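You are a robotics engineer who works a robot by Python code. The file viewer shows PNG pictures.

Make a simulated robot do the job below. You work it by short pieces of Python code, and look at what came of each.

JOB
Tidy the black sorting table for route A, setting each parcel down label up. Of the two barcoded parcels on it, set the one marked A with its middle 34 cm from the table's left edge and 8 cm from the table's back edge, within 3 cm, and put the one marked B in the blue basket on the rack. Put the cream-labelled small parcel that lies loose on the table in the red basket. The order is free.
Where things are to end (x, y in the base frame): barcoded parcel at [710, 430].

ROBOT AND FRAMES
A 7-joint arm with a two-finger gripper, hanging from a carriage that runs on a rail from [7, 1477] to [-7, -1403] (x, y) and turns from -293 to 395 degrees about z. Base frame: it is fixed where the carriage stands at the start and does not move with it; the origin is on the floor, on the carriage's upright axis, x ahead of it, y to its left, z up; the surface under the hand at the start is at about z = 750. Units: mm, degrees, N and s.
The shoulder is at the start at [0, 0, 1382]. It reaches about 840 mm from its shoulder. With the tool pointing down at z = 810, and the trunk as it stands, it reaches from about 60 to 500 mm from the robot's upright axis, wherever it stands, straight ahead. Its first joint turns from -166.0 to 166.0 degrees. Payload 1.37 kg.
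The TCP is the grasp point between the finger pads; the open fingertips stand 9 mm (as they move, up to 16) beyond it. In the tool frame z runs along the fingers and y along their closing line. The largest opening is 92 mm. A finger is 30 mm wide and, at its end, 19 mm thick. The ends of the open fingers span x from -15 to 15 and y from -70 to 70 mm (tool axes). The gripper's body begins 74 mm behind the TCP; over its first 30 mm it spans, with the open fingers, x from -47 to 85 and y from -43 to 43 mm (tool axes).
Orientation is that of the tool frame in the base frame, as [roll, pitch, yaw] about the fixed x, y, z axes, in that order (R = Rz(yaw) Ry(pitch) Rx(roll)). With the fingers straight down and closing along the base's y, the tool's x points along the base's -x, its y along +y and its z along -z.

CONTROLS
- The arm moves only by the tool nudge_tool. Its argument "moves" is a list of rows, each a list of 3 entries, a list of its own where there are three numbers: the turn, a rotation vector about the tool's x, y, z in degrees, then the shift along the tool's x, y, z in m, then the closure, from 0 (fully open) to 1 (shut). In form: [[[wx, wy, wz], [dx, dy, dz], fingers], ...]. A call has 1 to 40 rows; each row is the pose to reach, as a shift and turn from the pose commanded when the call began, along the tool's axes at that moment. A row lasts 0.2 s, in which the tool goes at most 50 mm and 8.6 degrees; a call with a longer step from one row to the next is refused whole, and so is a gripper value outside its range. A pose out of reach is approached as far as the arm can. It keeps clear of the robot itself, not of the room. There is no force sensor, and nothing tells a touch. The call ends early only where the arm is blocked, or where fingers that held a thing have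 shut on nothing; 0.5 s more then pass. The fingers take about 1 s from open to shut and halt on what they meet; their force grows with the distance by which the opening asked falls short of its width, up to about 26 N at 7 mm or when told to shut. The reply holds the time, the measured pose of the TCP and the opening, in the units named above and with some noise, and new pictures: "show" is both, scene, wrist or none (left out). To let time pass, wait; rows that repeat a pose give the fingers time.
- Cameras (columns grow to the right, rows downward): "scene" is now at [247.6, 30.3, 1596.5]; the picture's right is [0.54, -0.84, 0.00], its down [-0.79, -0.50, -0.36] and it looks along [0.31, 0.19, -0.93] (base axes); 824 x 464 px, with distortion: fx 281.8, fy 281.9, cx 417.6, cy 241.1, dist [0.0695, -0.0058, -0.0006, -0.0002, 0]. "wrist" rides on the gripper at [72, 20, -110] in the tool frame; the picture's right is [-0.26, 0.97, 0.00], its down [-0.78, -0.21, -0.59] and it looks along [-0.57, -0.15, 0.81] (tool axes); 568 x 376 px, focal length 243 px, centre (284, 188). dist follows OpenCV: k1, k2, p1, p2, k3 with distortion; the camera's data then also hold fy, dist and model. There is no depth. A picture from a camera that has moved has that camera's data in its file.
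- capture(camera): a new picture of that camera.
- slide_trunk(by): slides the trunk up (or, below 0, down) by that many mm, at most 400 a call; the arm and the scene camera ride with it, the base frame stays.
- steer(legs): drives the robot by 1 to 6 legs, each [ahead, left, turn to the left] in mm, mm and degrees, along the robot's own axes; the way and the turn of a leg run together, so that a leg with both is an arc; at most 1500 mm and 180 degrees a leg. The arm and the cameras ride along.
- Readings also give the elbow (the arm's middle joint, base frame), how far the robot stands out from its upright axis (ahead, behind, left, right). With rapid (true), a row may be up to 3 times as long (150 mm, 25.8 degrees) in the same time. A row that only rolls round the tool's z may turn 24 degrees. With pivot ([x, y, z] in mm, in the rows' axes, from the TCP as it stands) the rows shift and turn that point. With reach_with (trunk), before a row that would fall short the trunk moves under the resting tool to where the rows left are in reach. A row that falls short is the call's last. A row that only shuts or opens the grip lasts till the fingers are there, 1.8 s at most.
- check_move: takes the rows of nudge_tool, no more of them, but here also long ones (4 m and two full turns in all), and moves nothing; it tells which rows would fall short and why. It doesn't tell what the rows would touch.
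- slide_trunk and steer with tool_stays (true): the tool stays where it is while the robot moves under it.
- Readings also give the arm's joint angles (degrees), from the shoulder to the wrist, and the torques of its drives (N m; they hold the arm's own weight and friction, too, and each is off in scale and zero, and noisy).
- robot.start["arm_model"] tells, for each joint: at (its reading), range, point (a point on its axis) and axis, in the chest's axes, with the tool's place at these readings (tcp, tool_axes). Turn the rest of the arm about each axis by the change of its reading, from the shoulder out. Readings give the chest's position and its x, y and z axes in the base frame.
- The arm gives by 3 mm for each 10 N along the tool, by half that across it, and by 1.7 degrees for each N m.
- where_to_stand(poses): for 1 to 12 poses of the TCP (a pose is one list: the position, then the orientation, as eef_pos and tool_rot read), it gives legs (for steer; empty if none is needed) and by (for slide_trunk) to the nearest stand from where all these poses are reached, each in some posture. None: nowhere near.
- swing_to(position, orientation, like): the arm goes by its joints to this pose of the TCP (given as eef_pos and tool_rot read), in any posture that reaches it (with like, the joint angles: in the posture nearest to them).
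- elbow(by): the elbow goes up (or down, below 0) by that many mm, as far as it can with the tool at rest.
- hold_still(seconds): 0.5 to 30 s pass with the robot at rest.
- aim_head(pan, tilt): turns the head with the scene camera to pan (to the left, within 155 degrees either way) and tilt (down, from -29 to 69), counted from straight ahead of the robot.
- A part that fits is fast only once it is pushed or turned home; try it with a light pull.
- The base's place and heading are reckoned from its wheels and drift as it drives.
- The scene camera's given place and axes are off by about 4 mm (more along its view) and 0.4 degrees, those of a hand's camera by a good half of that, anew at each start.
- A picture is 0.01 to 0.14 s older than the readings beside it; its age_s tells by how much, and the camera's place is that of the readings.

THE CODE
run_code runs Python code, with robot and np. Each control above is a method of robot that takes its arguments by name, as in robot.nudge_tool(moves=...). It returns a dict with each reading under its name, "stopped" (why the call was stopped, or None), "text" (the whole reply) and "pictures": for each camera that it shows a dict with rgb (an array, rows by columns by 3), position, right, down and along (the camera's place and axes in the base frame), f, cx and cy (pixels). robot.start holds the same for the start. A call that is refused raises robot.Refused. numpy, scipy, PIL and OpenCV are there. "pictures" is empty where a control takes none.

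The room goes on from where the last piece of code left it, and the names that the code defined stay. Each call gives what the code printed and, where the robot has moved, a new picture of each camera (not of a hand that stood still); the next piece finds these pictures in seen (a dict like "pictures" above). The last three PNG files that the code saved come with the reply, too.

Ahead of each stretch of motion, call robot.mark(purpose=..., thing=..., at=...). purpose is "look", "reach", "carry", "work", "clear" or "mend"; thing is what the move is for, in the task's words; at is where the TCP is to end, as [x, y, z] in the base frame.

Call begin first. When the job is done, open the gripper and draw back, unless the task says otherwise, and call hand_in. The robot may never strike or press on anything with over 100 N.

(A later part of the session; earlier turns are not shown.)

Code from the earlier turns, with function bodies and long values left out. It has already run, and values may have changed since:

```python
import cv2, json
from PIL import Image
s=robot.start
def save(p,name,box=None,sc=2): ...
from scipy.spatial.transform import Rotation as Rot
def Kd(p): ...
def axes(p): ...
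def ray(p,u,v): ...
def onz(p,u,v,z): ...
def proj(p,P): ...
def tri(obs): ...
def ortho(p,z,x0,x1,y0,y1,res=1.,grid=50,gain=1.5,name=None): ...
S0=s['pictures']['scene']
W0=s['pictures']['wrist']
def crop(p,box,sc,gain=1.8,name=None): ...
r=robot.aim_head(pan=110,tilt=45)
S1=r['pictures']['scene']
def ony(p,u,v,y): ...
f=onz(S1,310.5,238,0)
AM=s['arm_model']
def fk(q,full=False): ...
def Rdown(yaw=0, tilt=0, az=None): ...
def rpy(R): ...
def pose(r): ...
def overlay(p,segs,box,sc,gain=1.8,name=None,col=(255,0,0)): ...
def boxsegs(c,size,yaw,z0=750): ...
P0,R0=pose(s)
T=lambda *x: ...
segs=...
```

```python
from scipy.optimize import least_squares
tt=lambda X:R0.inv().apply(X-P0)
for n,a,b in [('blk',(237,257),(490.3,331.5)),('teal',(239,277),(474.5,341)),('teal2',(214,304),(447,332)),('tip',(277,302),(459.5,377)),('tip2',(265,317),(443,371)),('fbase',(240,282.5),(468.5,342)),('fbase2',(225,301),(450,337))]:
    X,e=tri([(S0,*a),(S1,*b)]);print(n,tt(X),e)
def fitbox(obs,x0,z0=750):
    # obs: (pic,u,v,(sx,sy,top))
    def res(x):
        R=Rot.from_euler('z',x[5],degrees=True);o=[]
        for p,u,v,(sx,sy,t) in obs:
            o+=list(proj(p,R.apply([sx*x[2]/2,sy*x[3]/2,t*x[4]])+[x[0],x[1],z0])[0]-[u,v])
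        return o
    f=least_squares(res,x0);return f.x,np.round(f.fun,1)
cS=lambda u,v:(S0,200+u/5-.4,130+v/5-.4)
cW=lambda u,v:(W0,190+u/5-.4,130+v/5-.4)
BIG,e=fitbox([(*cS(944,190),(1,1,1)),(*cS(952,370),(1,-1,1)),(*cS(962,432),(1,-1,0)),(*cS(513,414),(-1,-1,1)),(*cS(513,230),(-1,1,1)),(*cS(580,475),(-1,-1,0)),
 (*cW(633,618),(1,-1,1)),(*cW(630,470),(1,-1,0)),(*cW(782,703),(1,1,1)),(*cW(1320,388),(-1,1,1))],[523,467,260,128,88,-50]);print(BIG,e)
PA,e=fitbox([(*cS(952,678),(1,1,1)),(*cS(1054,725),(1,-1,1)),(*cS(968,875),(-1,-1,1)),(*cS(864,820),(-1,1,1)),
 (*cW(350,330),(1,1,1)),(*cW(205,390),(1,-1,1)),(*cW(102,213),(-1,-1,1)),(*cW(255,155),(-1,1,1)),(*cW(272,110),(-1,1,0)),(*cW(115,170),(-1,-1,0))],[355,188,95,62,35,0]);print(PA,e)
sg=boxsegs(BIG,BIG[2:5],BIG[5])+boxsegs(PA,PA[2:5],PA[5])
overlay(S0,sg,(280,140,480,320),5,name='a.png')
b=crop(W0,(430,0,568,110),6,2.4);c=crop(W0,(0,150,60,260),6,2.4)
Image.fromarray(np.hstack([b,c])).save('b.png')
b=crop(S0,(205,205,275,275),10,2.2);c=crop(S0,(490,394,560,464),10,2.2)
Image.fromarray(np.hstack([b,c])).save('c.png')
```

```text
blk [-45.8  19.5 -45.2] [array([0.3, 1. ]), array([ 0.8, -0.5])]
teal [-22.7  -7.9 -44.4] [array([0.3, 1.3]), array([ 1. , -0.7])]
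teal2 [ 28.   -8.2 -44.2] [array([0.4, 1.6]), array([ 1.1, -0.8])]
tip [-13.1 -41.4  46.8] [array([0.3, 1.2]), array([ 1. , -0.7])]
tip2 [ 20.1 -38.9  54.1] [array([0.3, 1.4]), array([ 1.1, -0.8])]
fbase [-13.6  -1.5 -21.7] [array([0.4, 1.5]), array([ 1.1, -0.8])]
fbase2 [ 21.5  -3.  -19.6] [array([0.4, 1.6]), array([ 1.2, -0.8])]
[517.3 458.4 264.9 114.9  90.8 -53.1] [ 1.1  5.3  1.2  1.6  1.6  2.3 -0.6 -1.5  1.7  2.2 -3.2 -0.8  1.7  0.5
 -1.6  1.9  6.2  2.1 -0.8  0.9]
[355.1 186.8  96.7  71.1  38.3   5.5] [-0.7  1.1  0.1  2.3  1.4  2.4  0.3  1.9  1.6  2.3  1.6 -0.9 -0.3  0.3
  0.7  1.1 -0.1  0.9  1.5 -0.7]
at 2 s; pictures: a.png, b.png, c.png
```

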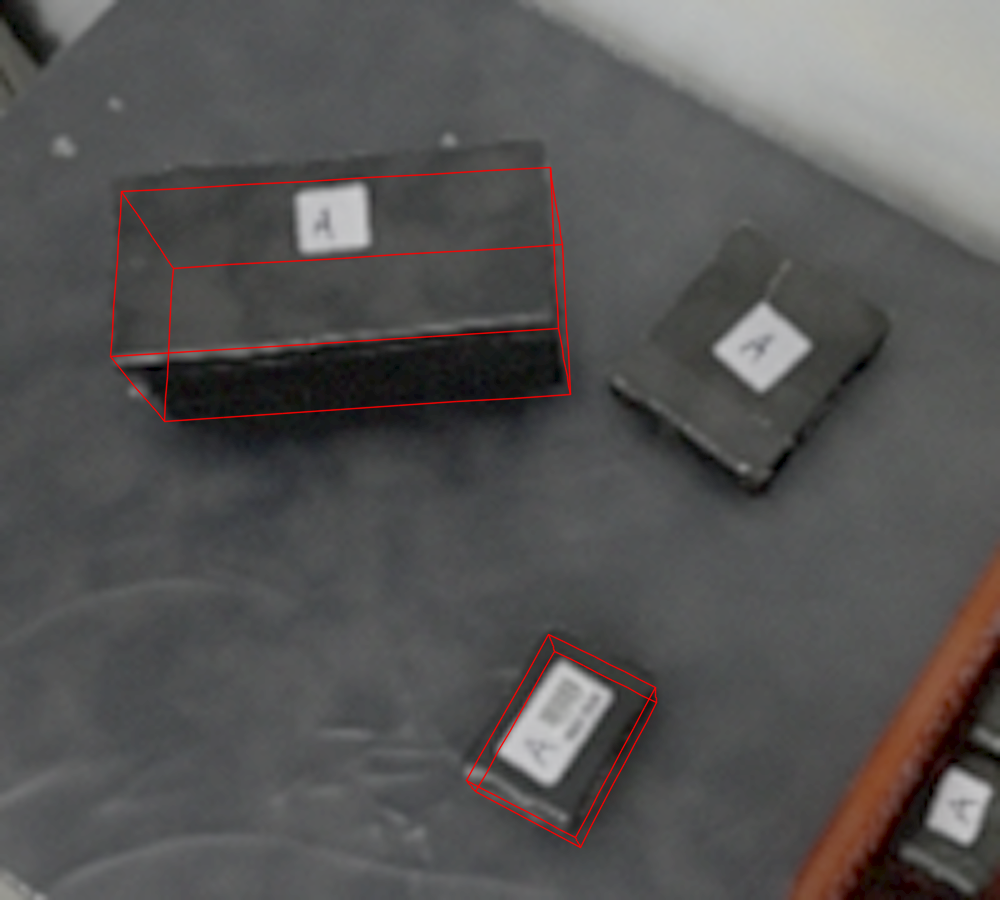

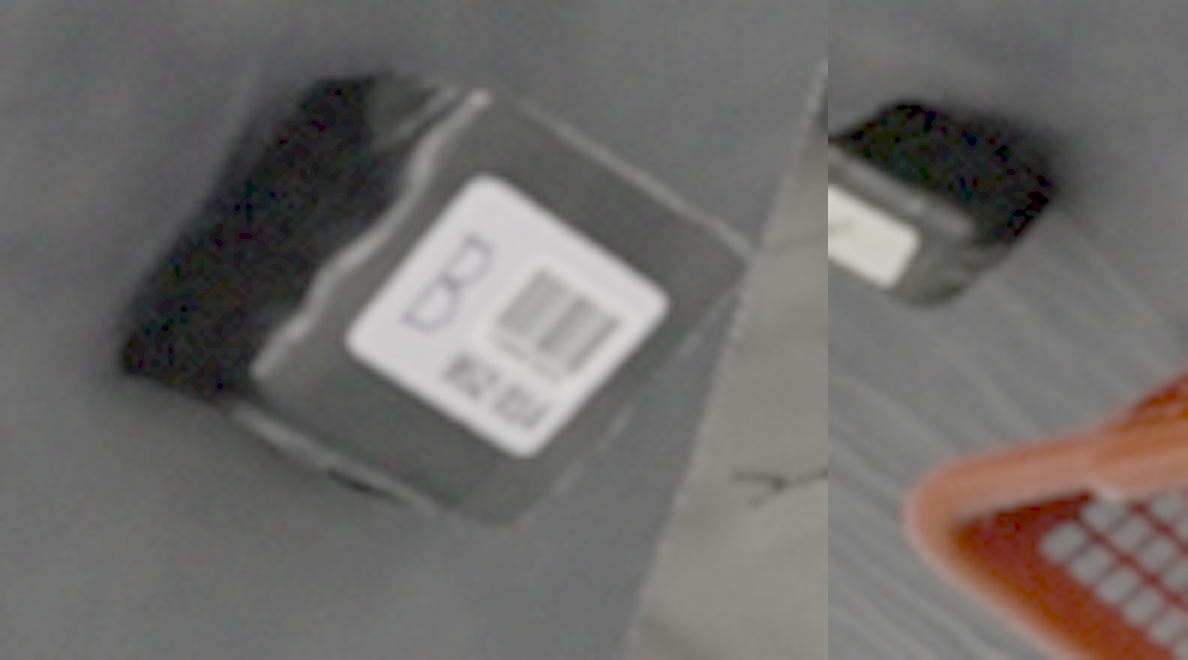

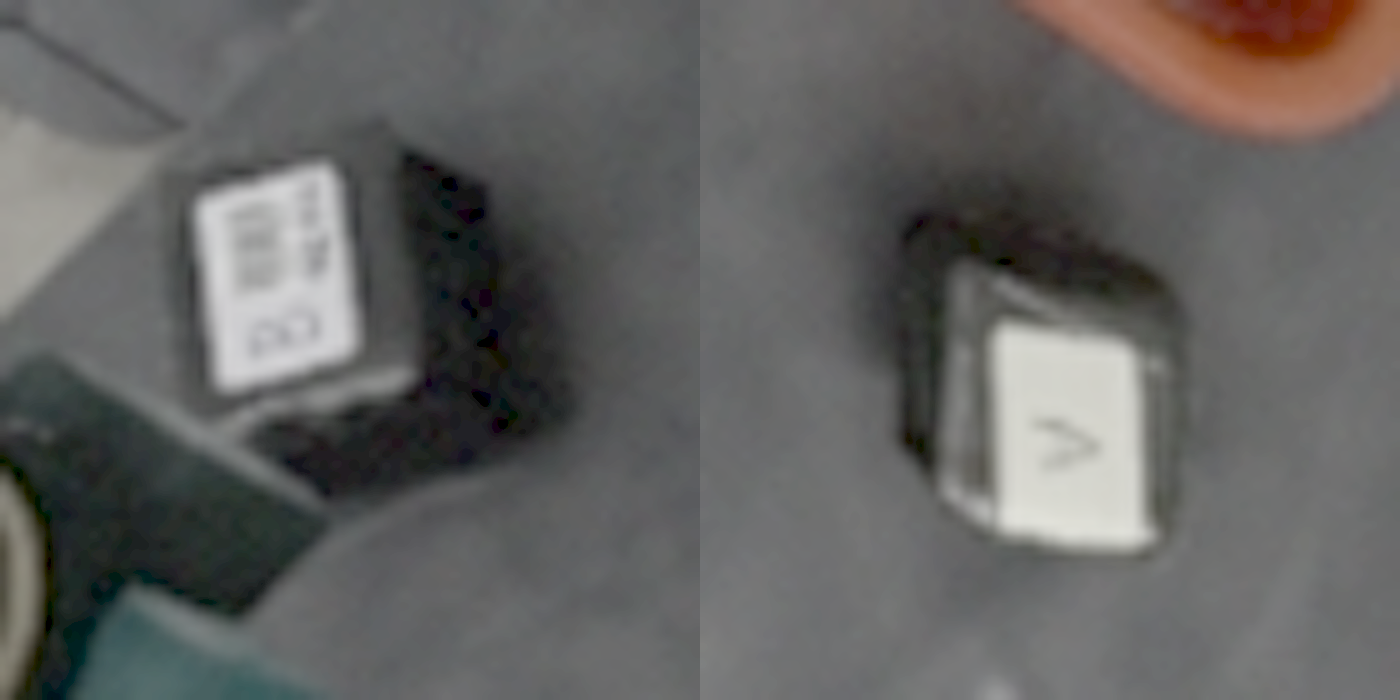

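```python
cB=lambda u,v:(S0,205+u/10-.45,205+v/10-.45)
wB=lambda u,v:(W0,430+u/6-.4,v/6-.4)
PB,e=fitbox([(*cB(160,175),(1,1,1)),(*cB(388,118),(1,-1,1)),(*cB(420,385),(-1,-1,1)),(*cB(195,440),(-1,1,1)),(*cB(535,440),(-1,-1,0)),(*cB(490,185),(1,-1,0)),
 (*wB(755,258),(1,1,1)),(*wB(490,540),(1,-1,1)),(*wB(245,375),(-1,-1,1)),(*wB(485,88),(-1,1,1)),(*wB(118,365),(-1,-1,0)),(*wB(320,75),(-1,1,0))],[235,680,90,70,55,50]);print(PB,e)
cC=lambda u,v:(S0,490+(u-700)/10-.45,394+v/10-.45)
wC=lambda u,v:(W0,(u-828)/6-.4,150+v/6-.4)
PC,e=fitbox([(*cC(955,255),(-1,1,1)),(*cC(1185,335),(1,1,1)),(*cC(1175,565),(1,-1,1)),(*cC(940,510),(-1,-1,1)),(*cC(905,205),(-1,1,0)),(*cC(900,450),(-1,-1,0)),
(*wC(1058,180),(1,1,0)),(*wC(895,95),(-1,1,0)),(*wC(985,235),(1,1,1))],[235,-275,60,58,45,25]);print(PC,e)
LO=np.array([x[0] for x in AM['range']]);HI=np.array([x[1] for x in AM['range']])
def ik(P,R,chest,head=0,q0=None,w=0.02):
    Rc=Rot.from_euler('z',head,degrees=True).inv()
    Pl=Rc.apply(np.array(P,float)-chest);Rl=(Rc*R).as_matrix()
    q0=np.clip(np.array(q0,float),LO+.01,HI-.01)
    def res(q):
        p,r=fk(q);return np.r_[p-Pl,Rot.from_matrix(r@Rl.T).as_rotvec()*200,w*(q-q0)]
    f=least_squares(res,q0,bounds=(LO,HI),max_nfev=60);return f.x,np.linalg.norm(f.fun[:6])
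def row(P,R,g,Pc,Rc):
    return [[float(x) for x in np.degrees((Rc.inv()*R).as_rotvec())],[float(x) for x in Rc.inv().apply(np.array(P,float)-Pc)/1000],float(g)]
for t in (25,28,30,33):
    print(t,robot.check_move(moves=[row([500,0,1150],Rdown(0,t),0,P0,R0),row([705,60,1175],Rdown(0,t),0,P0,R0)]))
```

```text
[232.7 668.8  91.9  67.6  51.2  51.8] [-0.8  2.5  0.4  1.6  1.4  1.5 -0.9  3.3 -0.7  1.8 -0.5  1.9  0.1  2.1
  1.7  0.5 -0.7  2.9 -0.3 -0.4  1.5 -1.   1.9  1.4]
[ 229.8 -284.2   49.5   34.6   13.5  -55. ] [-3.8  8.4 -6.5 -0.1 -2.2 -5.4  0.5  0.6 -0.5 12.1  2.7  4.9 -9.6  7.8
 21.2  8.1 -2.5  2.2]
25 {'stopped': None, 'text': 'would fall short: row 1 (row 1: joint 3, 6 at its end (1 is at the shoulder); short by 471.0 mm and 25.0 degrees; no clear posture reaches the last pose from here; it does with the tool turned by [10.0, -11.0, 5.0] degrees about the base axes; with reach_with the robot looks for a place from which the rows are in reach)', 'would fall short': 'row 1 (row 1: joint 3, 6 at its end (1 is at the shoulder); short by 471.0 mm and 25.0 degrees; no clear posture reaches the last pose from here; it does with the tool turned by [10.0, -11.0, 5.0] degrees about the base axes; with reach_with the robot looks for a place from which the rows are in reach)', 'pictures': {}}
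28 {'stopped': None, 'text': 'would fall short: row 1 (row 1: joint 3, 6 at its end (1 is at the shoulder); short by 471.0 mm and 27.0 degrees; another posture of the arm reaches the last pose; with reach_with the robot looks for a place from which the rows are in reach)', 'would fall short': 'row 1 (row 1: joint 3, 6 at its end (1 is at the shoulder); short by 471.0 mm and 27.0 degrees; another posture of the arm reaches the last pose; with reach_with the robot looks for a place from which the rows are in reach)', 'pictures': {}}
30 {'stopped': None, 'text': 'would fall short: row 1 (row 1: joint 3, 6 at its end (1 is at the shoulder); short by 471.0 mm and 29.0 degrees; another posture of the arm reaches the last pose; with reach_with the robot looks for a place from which the rows are in reach)', 'would fall short': 'row 1 (row 1: joint 3, 6 at its end (1 is at the shoulder); short by 471.0 mm and 29.0 degrees; another posture of the arm reaches the last pose; with reach_with the robot looks for a place from which the rows are in reach)', 'pictures': {}}
33 {'stopped': None, 'text': 'would fall short: row 1 (row 1: joint 3, 6 at its end (1 is at the shoulder); short by 459.0 mm and 31.0 degrees; another posture of the arm reaches the last pose; with reach_with the robot looks for a place from which the rows are in reach)', 'would fall short': 'row 1 (row 1: joint 3, 6 at its end (1 is at the shoulder); short by 459.0 mm and 31.0 degrees; another posture of the arm reaches the last pose; with reach_with the robot looks for a place from which the rows are in reach)', 'pictures': {}}
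at 2 s; pictures: scene, wrist
```

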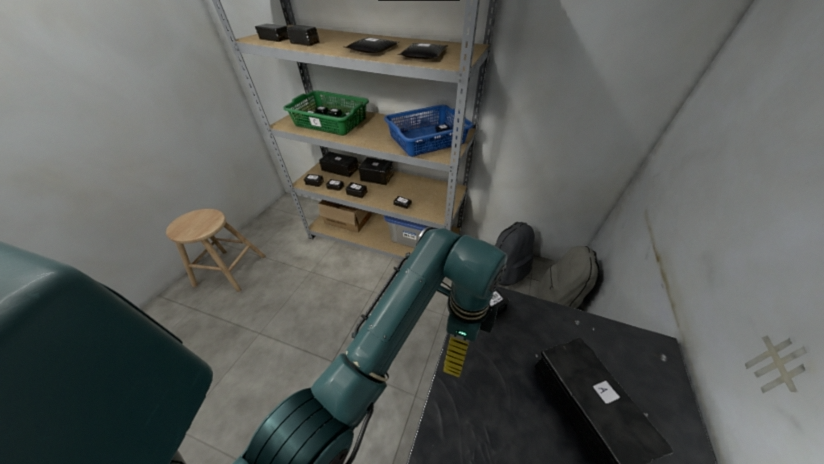

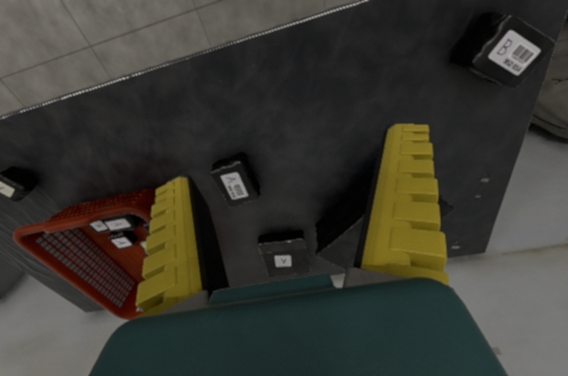

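```python
PC,e=fitbox([(*cC(955,255),(1,1,1)),(*cC(1185,335),(1,-1,1)),(*cC(1175,565),(-1,-1,1)),(*cC(940,510),(-1,1,1)),(*cC(905,205),(1,1,0)),(*cC(900,450),(-1,1,0)),
(*wC(1058,180),(1,1,0)),(*wC(895,95),(-1,1,0)),(*wC(985,235),(1,1,1))],[235,-275,60,58,45,25]);print(PC,e)
def boxpts(x,y,z,n=6):
    g=np.stack(np.meshgrid(np.linspace(*x,n),np.linspace(*y,n),np.linspace(*z,n)),-1).reshape(-1,3);return g
def gpts(op):
    o=op/2+24
    f=[]
    for z in np.linspace(12,-80,13):
        k=max(0,-z/80);yo=o*(1-k)+43*k;w=15+3*k
        for sy in(1,-1):
            for x in(-w,0,w): f+=[[x,sy*yo,z],[x,sy*(yo-22),z]]
    return np.vstack([f,boxpts((-26,26),(-36,36),(-76,-130)),boxpts((-48,-20),(-20,43),(-80,-140),4),boxpts((25,86),(0,43),(-95,-135),5),
      [[45*np.cos(a),45*np.sin(a),z] for a in np.linspace(0,6.28,13) for z in(-130,-170,-220,-265)]])
def sdbox(P,B,z0=750):
    l=Rot.from_euler('z',-B[5],degrees=True).apply(P-[B[0],B[1],z0+B[4]/2]);d=np.abs(l)-np.array(B[2:5])/2
    return np.linalg.norm(np.maximum(d,0),axis=1)+np.minimum(d.max(1),0)
BIGc=np.array([519,461,266,124,91,-52.])
print(boxsegs(BIGc,BIGc[2:5],BIGc[5])[0])
G=gpts(78)
for flip in(0,1):
  for az in(-65,-55,-50,-45,-40,-30,-20,0):
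    best=None
    for dx in range(-15,16,3):
      for dy in range(-15,16,3):
        if np.hypot(dx,dy)>15.1: continue
        c=np.array([712+dx,431+dy]);f=np.array([np.cos(np.radians(az)),np.sin(np.radians(az))])
        p=c-15*f
        st=(p[0]-598)/223/f[0]
        if st>.95: continue
        t=np.degrees(np.arcsin(st));R=Rdown(az,t)*Rot.from_euler('z',180*flip,degrees=True)
        W=R.apply(G)+[*p,777]
        cl=min(sdbox(W,BIGc).min(),797-W[:,0].max())
        if best is None or cl>best[0]: best=(round(cl,1),dx,dy,round(t,1),round(W[:,2].min()-750,1),round(797-W[:,0].max()))
    print(flip,az,best)
```

```text
[ 234.9 -282.2   48.9   51.7   35.2   22.1] [ 0.2  1.7 -0.6 -1.   0.5  1.3  1.1  1.1  0.8  3.5  0.5  2.6  2.6 -0.
  5.4 -0.8  1.4  0. ]
(array([649.7, 394.4, 750. ]), array([552., 318., 750.]))
0 -65 None
0 -55 (np.float64(23.0), 9, 12, np.float64(63.4), np.float64(-7.4), 23)
0 -50 (np.float64(22.5), 12, 9, np.float64(54.3), np.float64(7.8), 22)
0 -45 (np.float64(21.4), 12, 9, np.float64(47.0), np.float64(7.8), 26)
0 -40 (np.float64(19.9), 12, 9, np.float64(42.1), np.float64(8.0), 29)
0 -30 (np.float64(18.0), 12, 9, np.float64(35.8), np.float64(8.5), 38)
0 -20 (np.float64(4.8), 9, 12, np.float64(31.3), np.float64(9.0), 51)
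0 0 (np.float64(-8.4), -15, 0, np.float64(22.1), np.float64(10.2), 97)
1 -65 None
1 -55 (np.float64(23.0), 9, 12, np.float64(63.4), np.float64(8.2), 23)
1 -50 (np.float64(22.5), 12, 9, np.float64(54.3), np.float64(7.8), 22)
1 -45 (np.float64(21.4), 12, 9, np.float64(47.0), np.float64(7.8), 26)
1 -40 (np.float64(17.1), 9, 12, np.float64(40.7), np.float64(8.1), 32)
1 -30 (np.float64(4.6), 12, 9, np.float64(35.8), np.float64(8.5), 38)
1 -20 (np.float64(-3.5), 9, 12, np.float64(31.3), np.float64(9.0), 51)
1 0 (np.float64(-7.2), 15, 0, np.float64(30.7), np.float64(9.0), 60)
at 2 s; pictures: none, as the robot has not moved
```

```python
from scipy.interpolate import CubicSpline,PchipInterpolator
from scipy.spatial.transform import RotationSpline
def plan(r,wps,g0,step=38,ang=6.5,ramp=3):
    # wps: list of (P,R,g); smooth path from the pose in r
    Pc,Rc=pose(r) if isinstance(r,dict) else r
    Ps=np.array([Pc]+[w[0] for w in wps],float);Rs=Rot.concatenate([Rc]+[w[1] for w in wps]);gs=[g0]+[w[2] for w in wps]
    d=[max(np.linalg.norm(Ps[i+1]-Ps[i])/step,np.degrees((Rs[i].inv()*Rs[i+1]).magnitude())/ang,1e-3) for i in range(len(wps))]
    u=np.r_[0,np.cumsum(d)];fp=PchipInterpolator(u,Ps)
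    fr=PchipInterpolator(u,(Rc.inv()*Rs).as_rotvec());FR=lambda x:Rc*Rot.from_rotvec(fr(x))
    uu=np.linspace(0,u[-1],600);pp=fp(uu);rr=FR(uu)
    c=np.r_[0,np.cumsum(np.maximum(np.linalg.norm(np.diff(pp,axis=0),axis=1)/step,np.degrees((rr[:-1].inv()*rr[1:]).magnitude())/ang))]
    for n in range(1,200):
        v=np.array([min(1,(i+1)/ramp,(n-i)/ramp) for i in range(n)])
        if v.sum()>=c[-1]: break
    us=np.interp(np.cumsum(v)/v.sum()*c[-1],c,uu)
    path=[(fp(x),FR(x),float(np.interp(x,u,gs))) for x in us]
    return [row(P,R,g,Pc,Rc) for P,R,g in path],path
def sim(path,q,chest,head=0,every=3):
    for i,(P,R,g) in enumerate(path):
        q,e=ik(P,R,np.array(chest),head,q)
        if i%every==0 or i==len(path)-1 or e>1:
            pts=Rot.from_euler('z',head,degrees=True).apply(fk(q,True)[2])+chest
            print(i,P,q,round(e,1),'j3',pts[2],'elb',pts[3])
    return q
def show(r): print({k:r[k] for k in('stopped','t','eef_pos','tool_rot','opening','joint angles','elbow','chest position','robot x, y, heading')})
print('rim',tri([(S0,553,403),(W0,15,236)]))
RC=Rdown(23,25);gC=np.array([235,-281,774.])
pre=gC-RC.apply([0,0,85])
rows,path=plan(r,[([275,130,1010],Rdown(8,8),0),([245,-150,925],Rdown(18,20),0),(pre,RC,0)],0)
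print(len(rows),robot.check_move(moves=rows)['text'])
q=sim(path,r['joint angles'],r['chest position'])
```

```text
rim (array([ 321.1, -285. ,  849.3]), [array([0. , 2.5]), array([2.6, 1.2])])
21 every row is in reach
0 [ 173.4  334.1 1088.9] [ -71.8  -25.3   95.    45.5   -0.3 -115.    71.4] 0.5 j3 [ -21.2  -62.2 1240.5] elb [  28.1   88.3 1219.2]
3 [ 231.3  257.3 1057.1] [ -59.6  -39.5   94.8   56.5   -2.7 -110.1   55.4] 0.0 j3 [ -50.5  -84.2 1261. ] elb [  24.5   43.6 1201.4]
6 [ 272.6  158.6 1020. ] [ -44.   -54.5   92.3   68.6   -4.2 -100.8   36. ] 0.0 j3 [ -91.7  -86.9 1290.9] elb [  -3.1   -1.4 1189.1]
9 [271.5  50.2 985.7] [-25.2 -66.   81.3  86.3  -2.8 -90.6  14. ] 0.0 j3 [-129.3  -59.4 1318. ] elb [ -61.4  -27.4 1176.9]
12 [259.2 -58.9 955.4] [  4.5 -65.2  71.6  92.4   5.4 -83.5 -19.2] 0.0 j3 [-141.5   12.4 1316.1] elb [ -89.4    8.3 1165.1]
15 [ 242.1 -165.4  918.7] [ 35.6 -52.3  68.1  80.8  16.6 -84.5 -53.9] 0.0 j3 [-100.8   72.9 1286.1] elb [ -38.7   28.6 1145.7]
18 [ 213.5 -263.8  869.3] [ 56.8 -29.9  59.1  61.8  23.6 -86.3 -79.3] 0.0 j3 [ -43.    66.2 1246.3] elb [  15.4  -22.9 1127.2]
20 [ 201.9 -295.   851. ] [ 61.9 -20.8  54.1  54.5  25.  -85.9 -86.3] 0.0 j3 [ -26.5   50.  1235.7] elb [  27.7  -51.4 1124.7]
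at 2 s; pictures: scene, wrist
```

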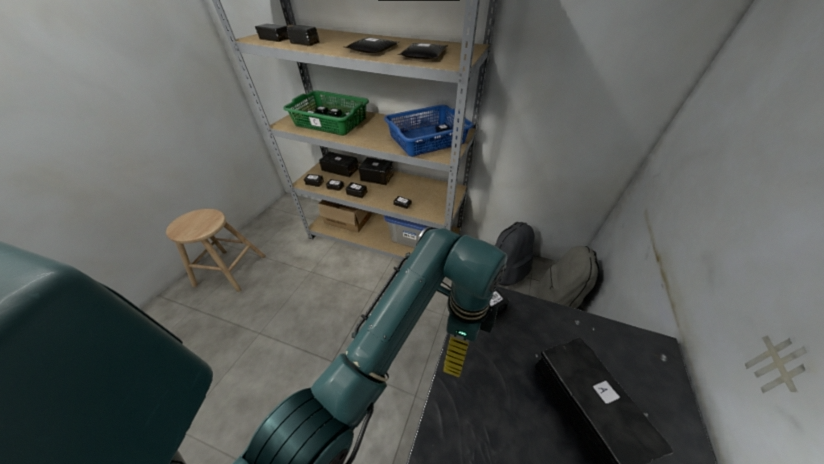

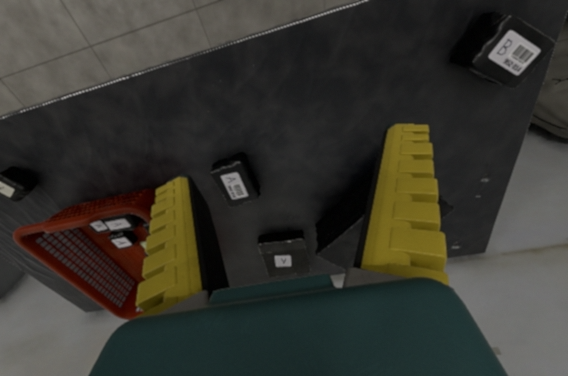

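```python
robot.mark(purpose="reach",thing="cream-labelled small parcel",at=gC.tolist())
r=robot.aim_head(pan=0,tilt=67);S2=r['pictures']['scene']
r=robot.nudge_tool(moves=rows,show='both');show(r)
S3=r['pictures']['scene'];W3=r['pictures']['wrist']
crop(S2,(0,0,824,464),2,1.5,'a.png')
overlay(W3,boxsegs(PC,PC[2:5],PC[5]),(100,0,500,300),3,2.2,'b.png');
```

```text
{'stopped': None, 't': 8.8, 'eef_pos': [202.9, -295.2, 851.2], 'tool_rot': [-179.9, 25.1, -156.8], 'opening': 91.6, 'joint angles': [61.8, -21.6, 56.2, 52.5, 25.1, -85.1, -86.7], 'elbow': [28.7, -53.7, 1128.7], 'chest position': [-0.4, 1.2, 1381.4], 'robot x, y, heading': [-1.4, -4.5, -0.1]}
at 9 s; pictures: scene, wrist, a.png, b.png
```

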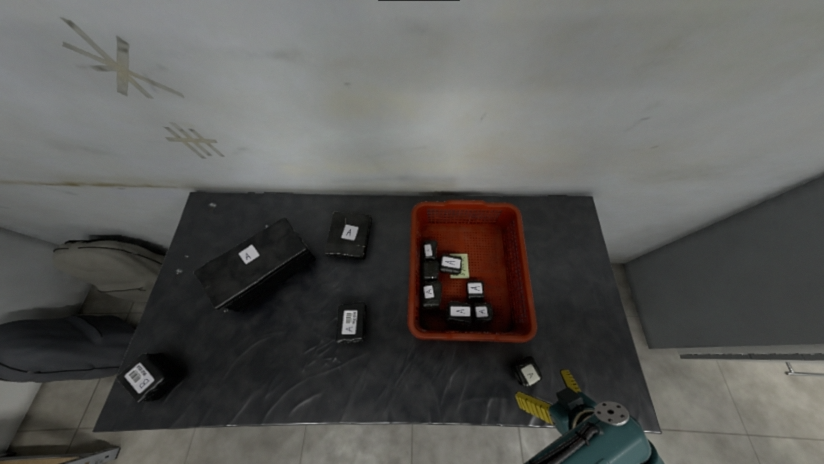

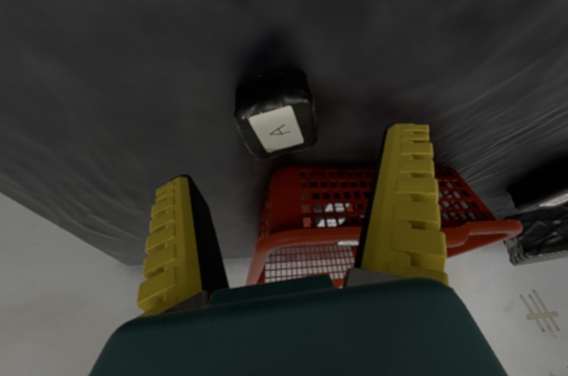

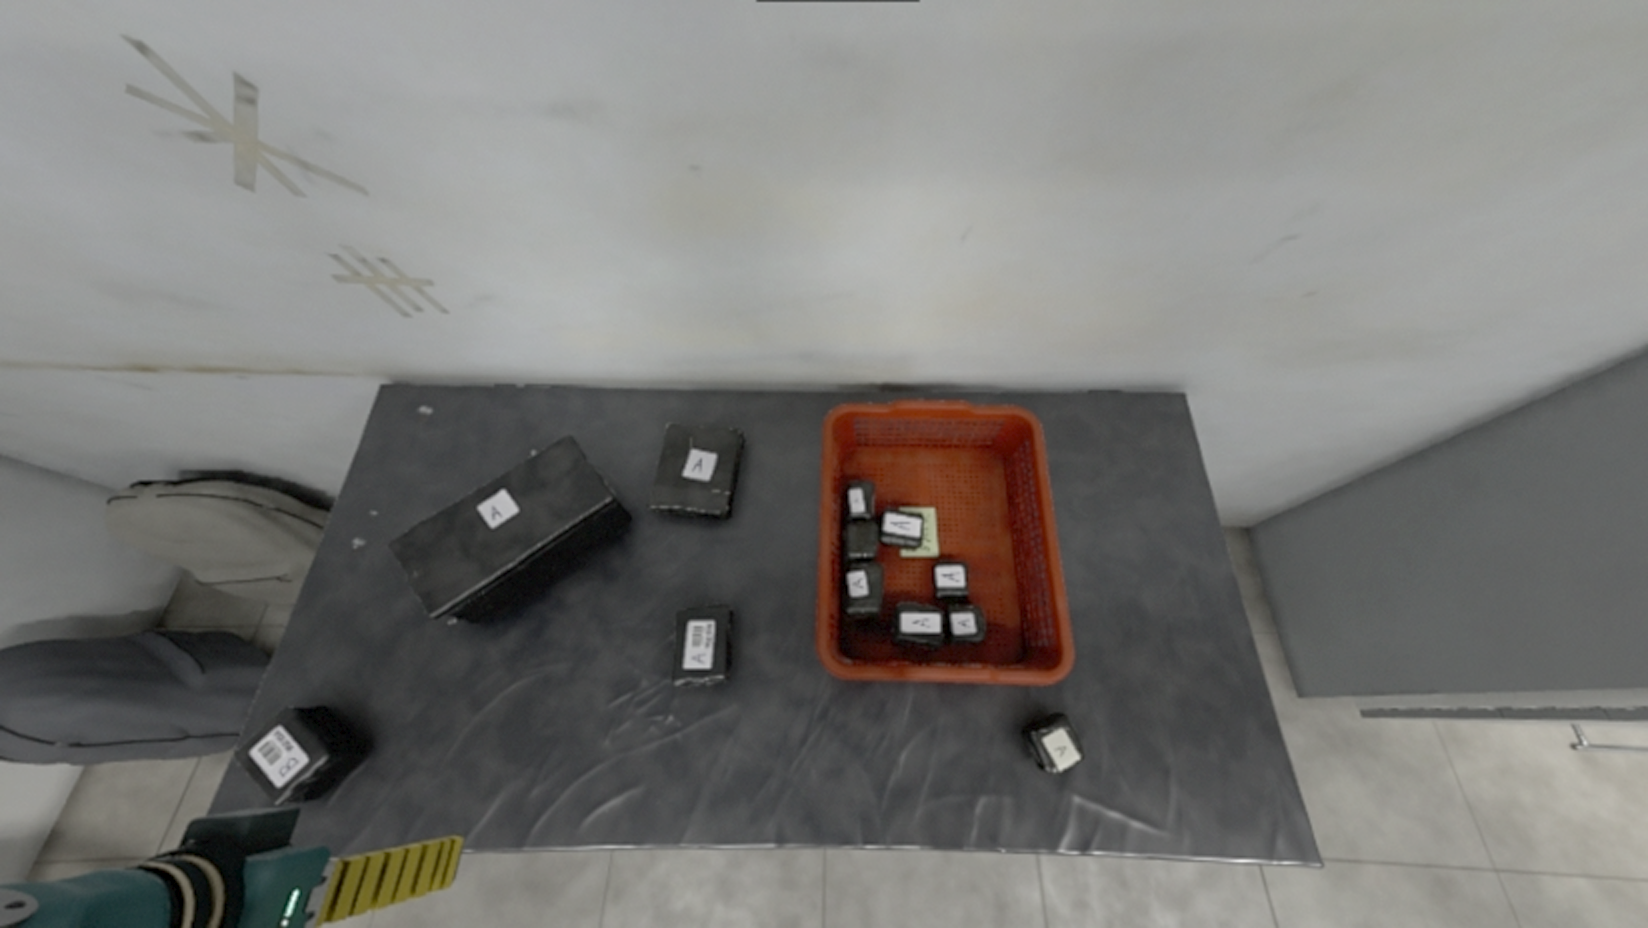

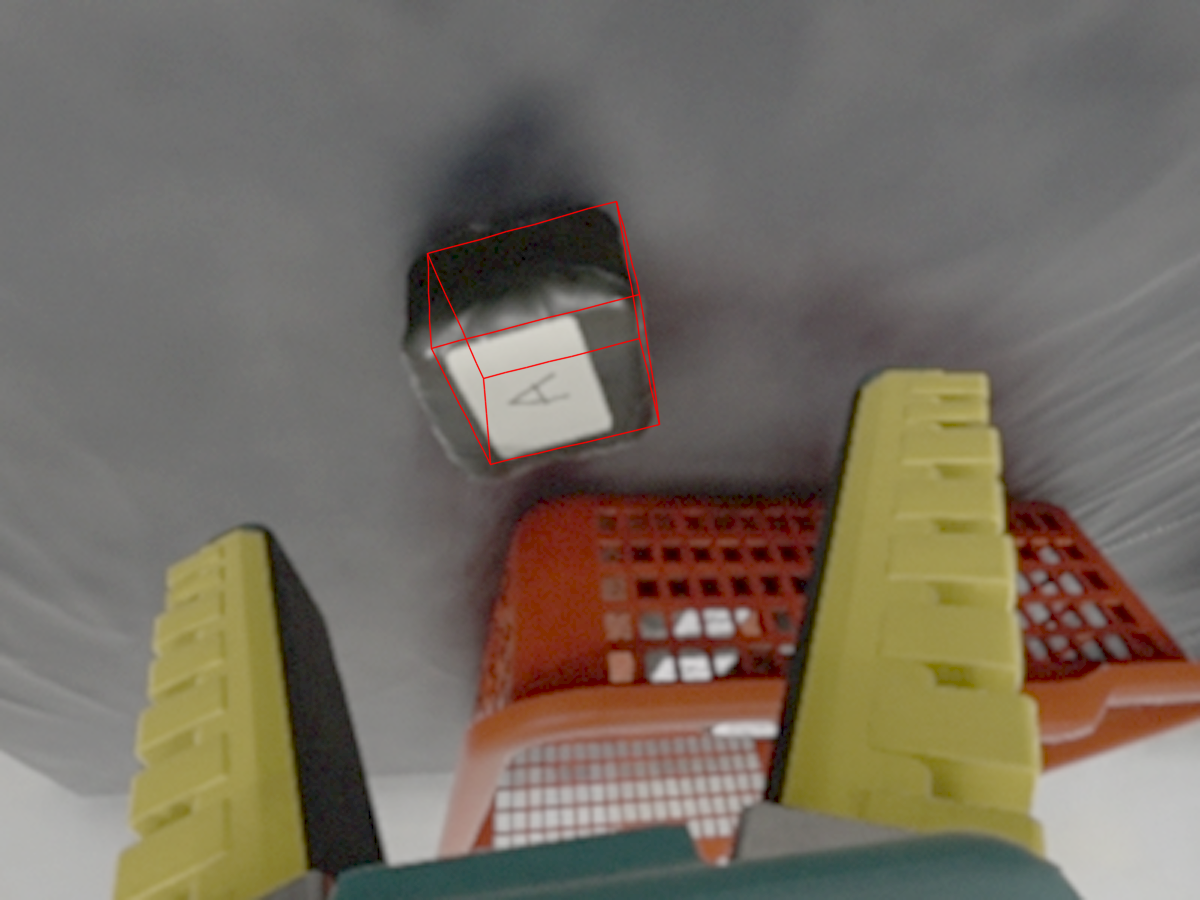

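```python
def blob(p,u,v,rad=25,thr=None):
    g=np.array(p['rgb']).astype(float).mean(2);u0=max(0,int(u-rad));v0=max(0,int(v-rad))
    sub=cv2.resize(g[v0:int(v+rad),u0:int(u+rad)],None,fx=4,fy=4,interpolation=cv2.INTER_CUBIC)
    cu,cv_=int((u-u0)*4),int((v-v0)*4)
    hi=sub[max(0,cv_-14):cv_+14,max(0,cu-14):cu+14].max()
    t=thr or (hi+np.percentile(sub,25))/2
    cs,_=cv2.findContours((sub>t).astype(np.uint8),cv2.RETR_EXTERNAL,cv2.CHAIN_APPROX_NONE)
    c=max(cs,key=lambda c:cv2.pointPolygonTest(cv2.convexHull(c),(float(cu),float(cv_)),True));h=cv2.convexHull(c)[:,0,:]
    px=(h+.5)/4-.5+[u0,v0]
    w=np.array([onz(p,a,b,780) for a,b in px]);m=cv2.moments(w[:,:2].astype(np.float32))
    return tuple(proj(p,[m['m10']/m['m00'],m['m01']/m['m00'],780])[0])
B_=lambda p,u,v,rad=25:(p,*blob(p,u,v,rad))
TR={'C':[B_(S0,527,437),B_(S3,530,374),B_(W3,276,129,50)],
'A':[B_(S0,391,284),B_(S3,349.5,322),B_(W0,234.5,185.5)],
'B':[B_(S0,232.5,232.5),B_(S3,139,377.5),B_(W0,514.5,52,40)],
'flat':[B_(S0,432.3,209),B_(S3,350,232),B_(W0,283,261,16)],
'big':[B_(S0,346.5,183.8),B_(S1,606,392),B_(S3,249,254)],
'zsp1':[B_(S0,341,130,7),B_(S1,664,358,8),B_(S3,212.5,205,7),B_(W0,456,247,8)],
'zsp2':[B_(S0,292.5,169.5,6),B_(S1,577,322.5,7),B_(S3,179,271.5,7),B_(W0,485,180,8)],
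'zBL':[(S0,331.3,111),(S1,676.3,338),(S3,190.3,191.5),(W0,485,252)],
'zBR':[(S0,709,312.5),(S3,592.5,196.5),(W0,86,312.5),(W3,126,265)]}
def corr(p,x):
    q=dict(p);A=axes(p);q['position']=np.array(p['position'])+A.T@x[:3]
    A2=(A.T@Rot.from_rotvec(np.radians(x[3:6])).as_matrix()).T
    q['right'],q['down'],q['along']=A2;return q
isS=lambda p:p['rgb'].shape[1]==824
def BA(TR):
    names=list(TR);X0=np.array([tri(TR[n])[0] for n in names]).ravel()
    def res(x):
        o=list(x[:6]/[4,4,6,.4,.4,.4])+list(x[6:12]/[2.2,2.2,3,.25,.25,.25])+[(x[12]-750)/5]
        for i,n in enumerate(names):
            X=x[13+3*i:16+3*i]
            if n[0]=='z': o.append((X[2]-x[12])/1.5)
            for p,u,v in TR[n]: o+=list((proj(corr(p,x[:6] if isS(p) else x[6:12]),X)[0]-[u,v])/.6)
        return o
    f=least_squares(res,np.r_[np.zeros(12),750,X0],loss='soft_l1');x=f.x
    print('scene',np.round(x[:6],2).tolist(),'wrist',np.round(x[6:12],2).tolist(),'table',x[12],'rms',np.sqrt(np.mean(f.fun**2)))
    for i,n in enumerate(names): print(n,x[13+3*i:16+3*i])
    return x
XC=BA(TR)
C=lambda p:corr(p,XC[:6] if isS(p) else XC[6:12])
ortho(C(S3),755,280,800,-380,80,.6,50,name='a.png');
```

```text
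scene [2.01, 1.81, -5.18, -0.35, 0.03, -0.17] wrist [1.69, -0.47, -1.86, -0.15, -0.18, -0.02] table 746.6700644549959 rms 0.4168564684848236
C [ 226.6 -289.4  793.6]
A [351.4 185.1 795.4]
B [228.8 666.5 808.1]
flat [625.9 213.5 787.2]
big [528.4 465.8 851.6]
zsp1 [742.1 686.6 746.9]
zsp2 [511.7 718.9 747.3]
zBL [791.8 771.8 746.1]
zBR [ 782.1 -601.6  746.1]
at 9 s; pictures: a.png
```

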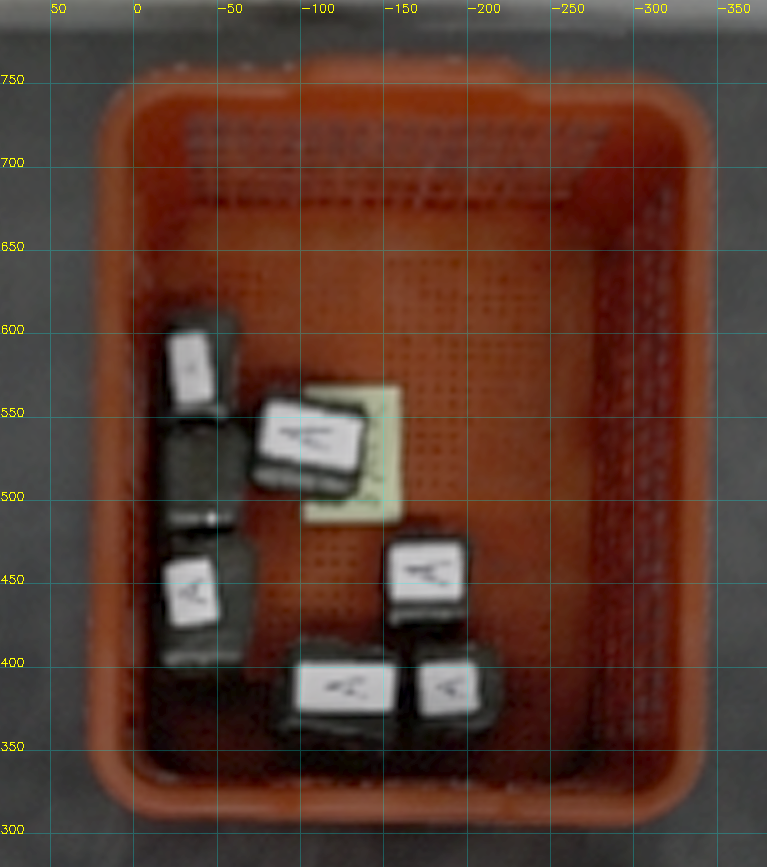

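```python
a=ortho(C(W3),788,160,300,-355,-215,.25,20,2.2);b=ortho(C(S3),788,160,300,-355,-215,.25,20,2.2)
Image.fromarray(np.hstack([a,b])).save('a.png')
for u,v in[(412,262),(510,222),(605,205)]: print(onz(C(W3),100+u/3,v/3,752))
```

```text
[ 222.9 -318.4  752. ]
[ 208.9 -293.4  752. ]
[ 202.1 -269.5  752. ]
at 9 s; pictures: a.png
```

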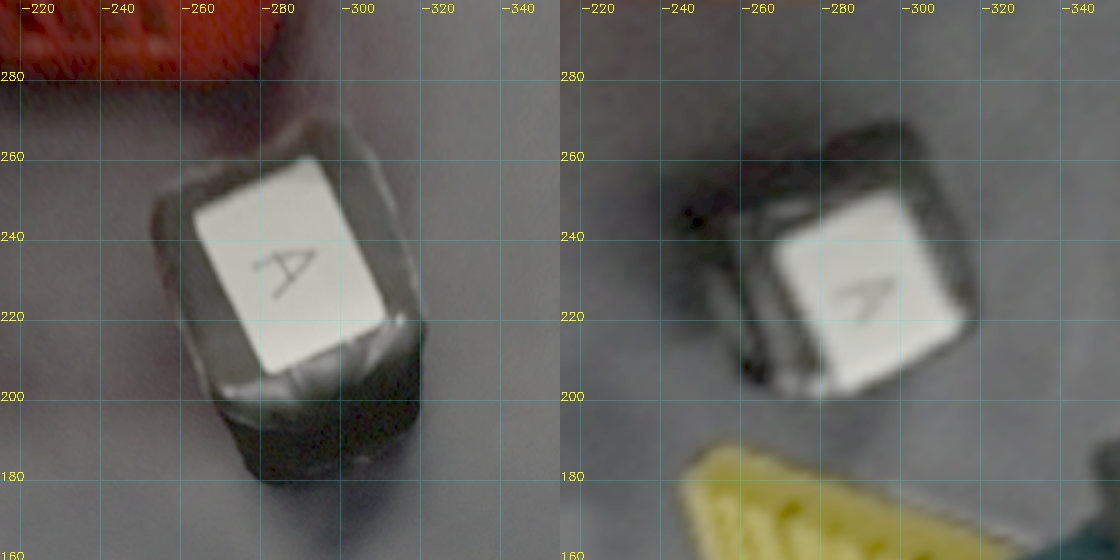

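```python
RC=Rdown(21,25);gC=np.array([232,-286,774.])
robot.mark(purpose="reach",thing="cream-labelled small parcel",at=gC.tolist())
rows,path=plan(r,[(gC,RC,0)],0,step=26,ramp=2)
rows.append([rows[-1][0],rows[-1][1],1.0])
r=robot.nudge_tool(moves=rows,show='both');show(r)
W4=r['pictures']['wrist']
```

```text
{'stopped': None, 't': 11.2, 'eef_pos': [232.0, -288.5, 774.4], 'tool_rot': [-179.9, 25.1, -159.1], 'opening': 59.6, 'joint angles': [56.9, -10.3, 42.5, 41.6, 26.0, -70.2, -85.9], 'elbow': [44.2, -70.8, 1117.9], 'chest position': [-0.4, 1.2, 1381.4], 'robot x, y, heading': [-1.4, -4.5, -0.1]}
at 11 s; pictures: scene, wrist
```

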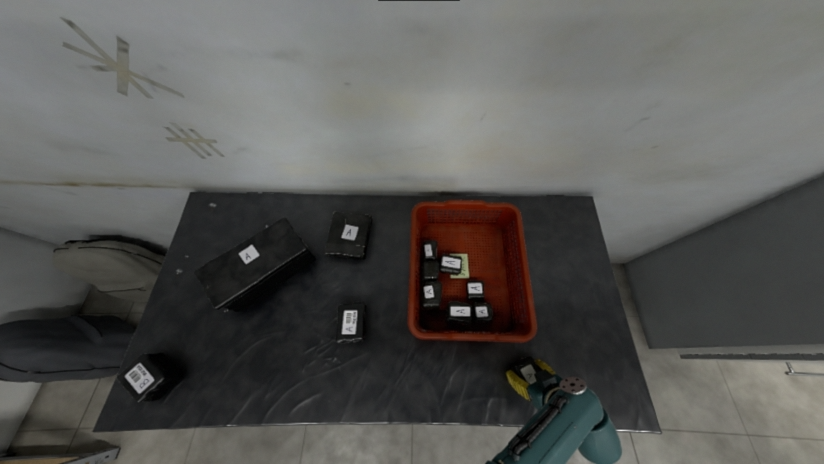

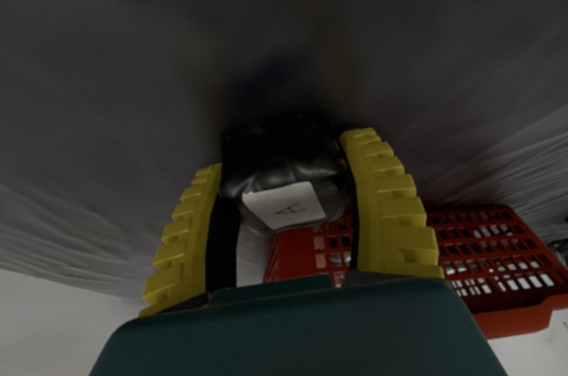

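```python
RCp=Rdown(-3,25);pC=np.array([598,-195,779.])
rows,path=plan(r,[([235,-287,860],Rdown(20,25),1),([300,-270,945],Rdown(15,25),1),([450,-232,982],Rdown(5,25),1),(pC+[0,0,205],RCp,1)],1)
ck=robot.check_move(moves=rows)['text'];print(len(rows),ck)
q=sim(path,r['joint angles'],r['chest position'])
if ck.startswith('every'):
    robot.mark(purpose="carry",thing="cream-labelled small parcel",at=pC.tolist())
    r=robot.nudge_tool(moves=rows,show='both');show(r);W5=r['pictures']['wrist'];S5=r['pictures']['scene']
```

```text
16 every row is in reach
0 [ 232.1 -288.5  786.6] [ 57.1 -12.2  45.   43.5  25.8 -72.5 -85. ] 0.0 j3 [ -18.3   28.8 1229. ] elb [  43.6  -66.8 1117. ]
3 [ 241.4 -285.1  882.6] [ 55.3 -24.3  59.8  56.8  24.1 -85.7 -75.1] 0.0 j3 [ -37.    54.  1239.4] elb [  30.8  -43.8 1132.8]
6 [ 318.7 -265.2  953.6] [ 42.9 -24.3  66.6  60.3  20.7 -88.2 -54.6] 0.0 j3 [ -47.4   44.9 1239.3] elb [  48.5  -44.2 1147.6]
9 [ 421.3 -239.2  979.9] [ 29.3 -11.1  63.3  51.7  14.5 -83.5 -35.2] 0.0 j3 [ -26.7   16.  1228.5] elb [  99.5  -54.9 1160.6]
12 [ 527.3 -212.6  983.5] [ 19.3  11.6  50.3  36.5   8.6 -74.9 -20.4] 0.0 j3 [  29.3   -9.2 1228.7] elb [ 174.7  -60.  1186.4]
15 [ 598. -195.  984.] [ 14.4  34.   32.9  23.7   5.2 -66.2 -12.4] 0.0 j3 [  84.   -20.5 1252.2] elb [ 236.3  -59.4 1223.3]
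{'stopped': 'stopped in row 16: the held thing left the tool; the commanded pose is now the measured one', 't': 15.0, 'eef_pos': [600.3, -193.9, 985.2], 'tool_rot': [180.0, 24.8, 177.1], 'opening': 36.6, 'joint angles': [14.1, 34.2, 32.9, 23.5, 5.2, -66.2, -12.3], 'elbow': [235.7, -60.8, 1224.6], 'chest position': [-0.2, 1.2, 1381.4], 'robot x, y, heading': [-1.4, -4.5, -0.1]}
at 15 s; pictures: scene, wrist
```

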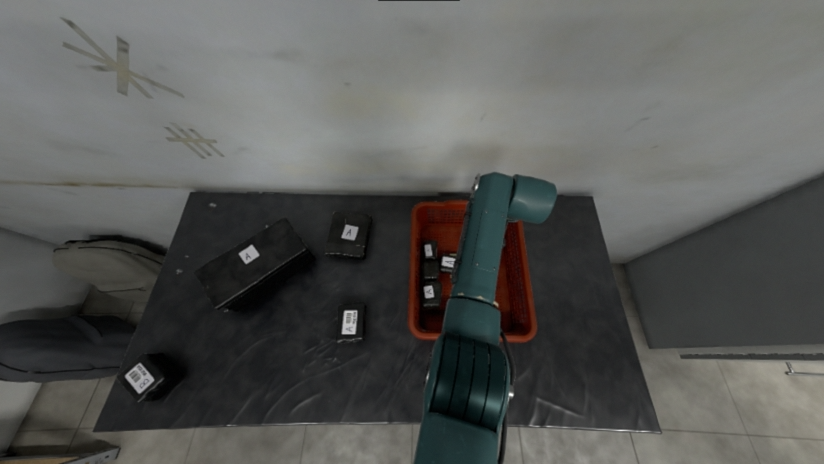

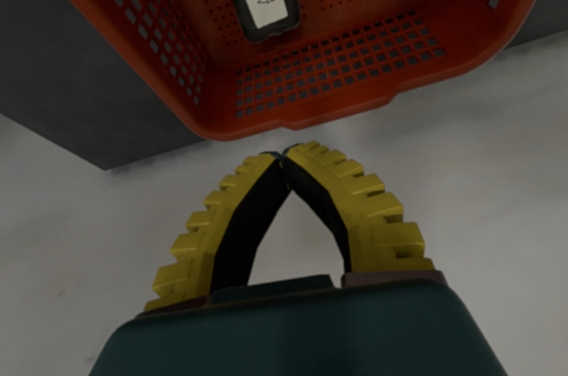

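```python
print(r['text'])
r2=robot.capture(camera='wrist');print(r2['text'])
W6=r2['pictures']['wrist']
crop(W4,(100,60,480,330),3,2.6,'a.png');crop(W5,(0,0,568,376),2,1.8,'b.png');crop(W6,(0,0,568,376),2,1.8,'c.png');
print([onz(C(W6),u,v,796) for u,v in[(257,28),(287,16),(247,0),(284,0)]])
```

```text
t: 15.0
eef_pos: [600.3, -193.9, 985.2]
tool_rot: [180.0, 24.8, 177.1]
opening: 36.6
joint angles: [14.1, 34.2, 32.9, 23.5, 5.2, -66.2, -12.3]
joint torques: [0.35, 18.77, 11.78, 7.29, -0.74, 0.71, -0.25]
elbow: [235.7, -60.8, 1224.6]
joints allow a turn about the tool's z of: [180.0, -160.0]
trunk travel left (down, up): [-421.0, 239.0]
robot x, y, heading: [-1.4, -4.5, -0.1]
stands out: [622.0, 94.0, 110.0, 238.0]
chest position: [-0.2, 1.2, 1381.4]
chest axes: [[1.0, 0.0, 0.0002], [0.0, 1.0, 0.0], [-0.0002, 0.0, 1.0]]
head pan, tilt: [0.1, 66.9]
stopped in row 16: the held thing left the tool; the commanded pose is now the measured one
taken
[array([ 616.9, -202.2,  796. ]), array([ 616.8, -170.7,  796. ]), array([ 591.7, -201.6,  796. ]), array([ 603. , -169.6,  796. ])]
at 15 s; pictures: a.png, b.png, c.png
```

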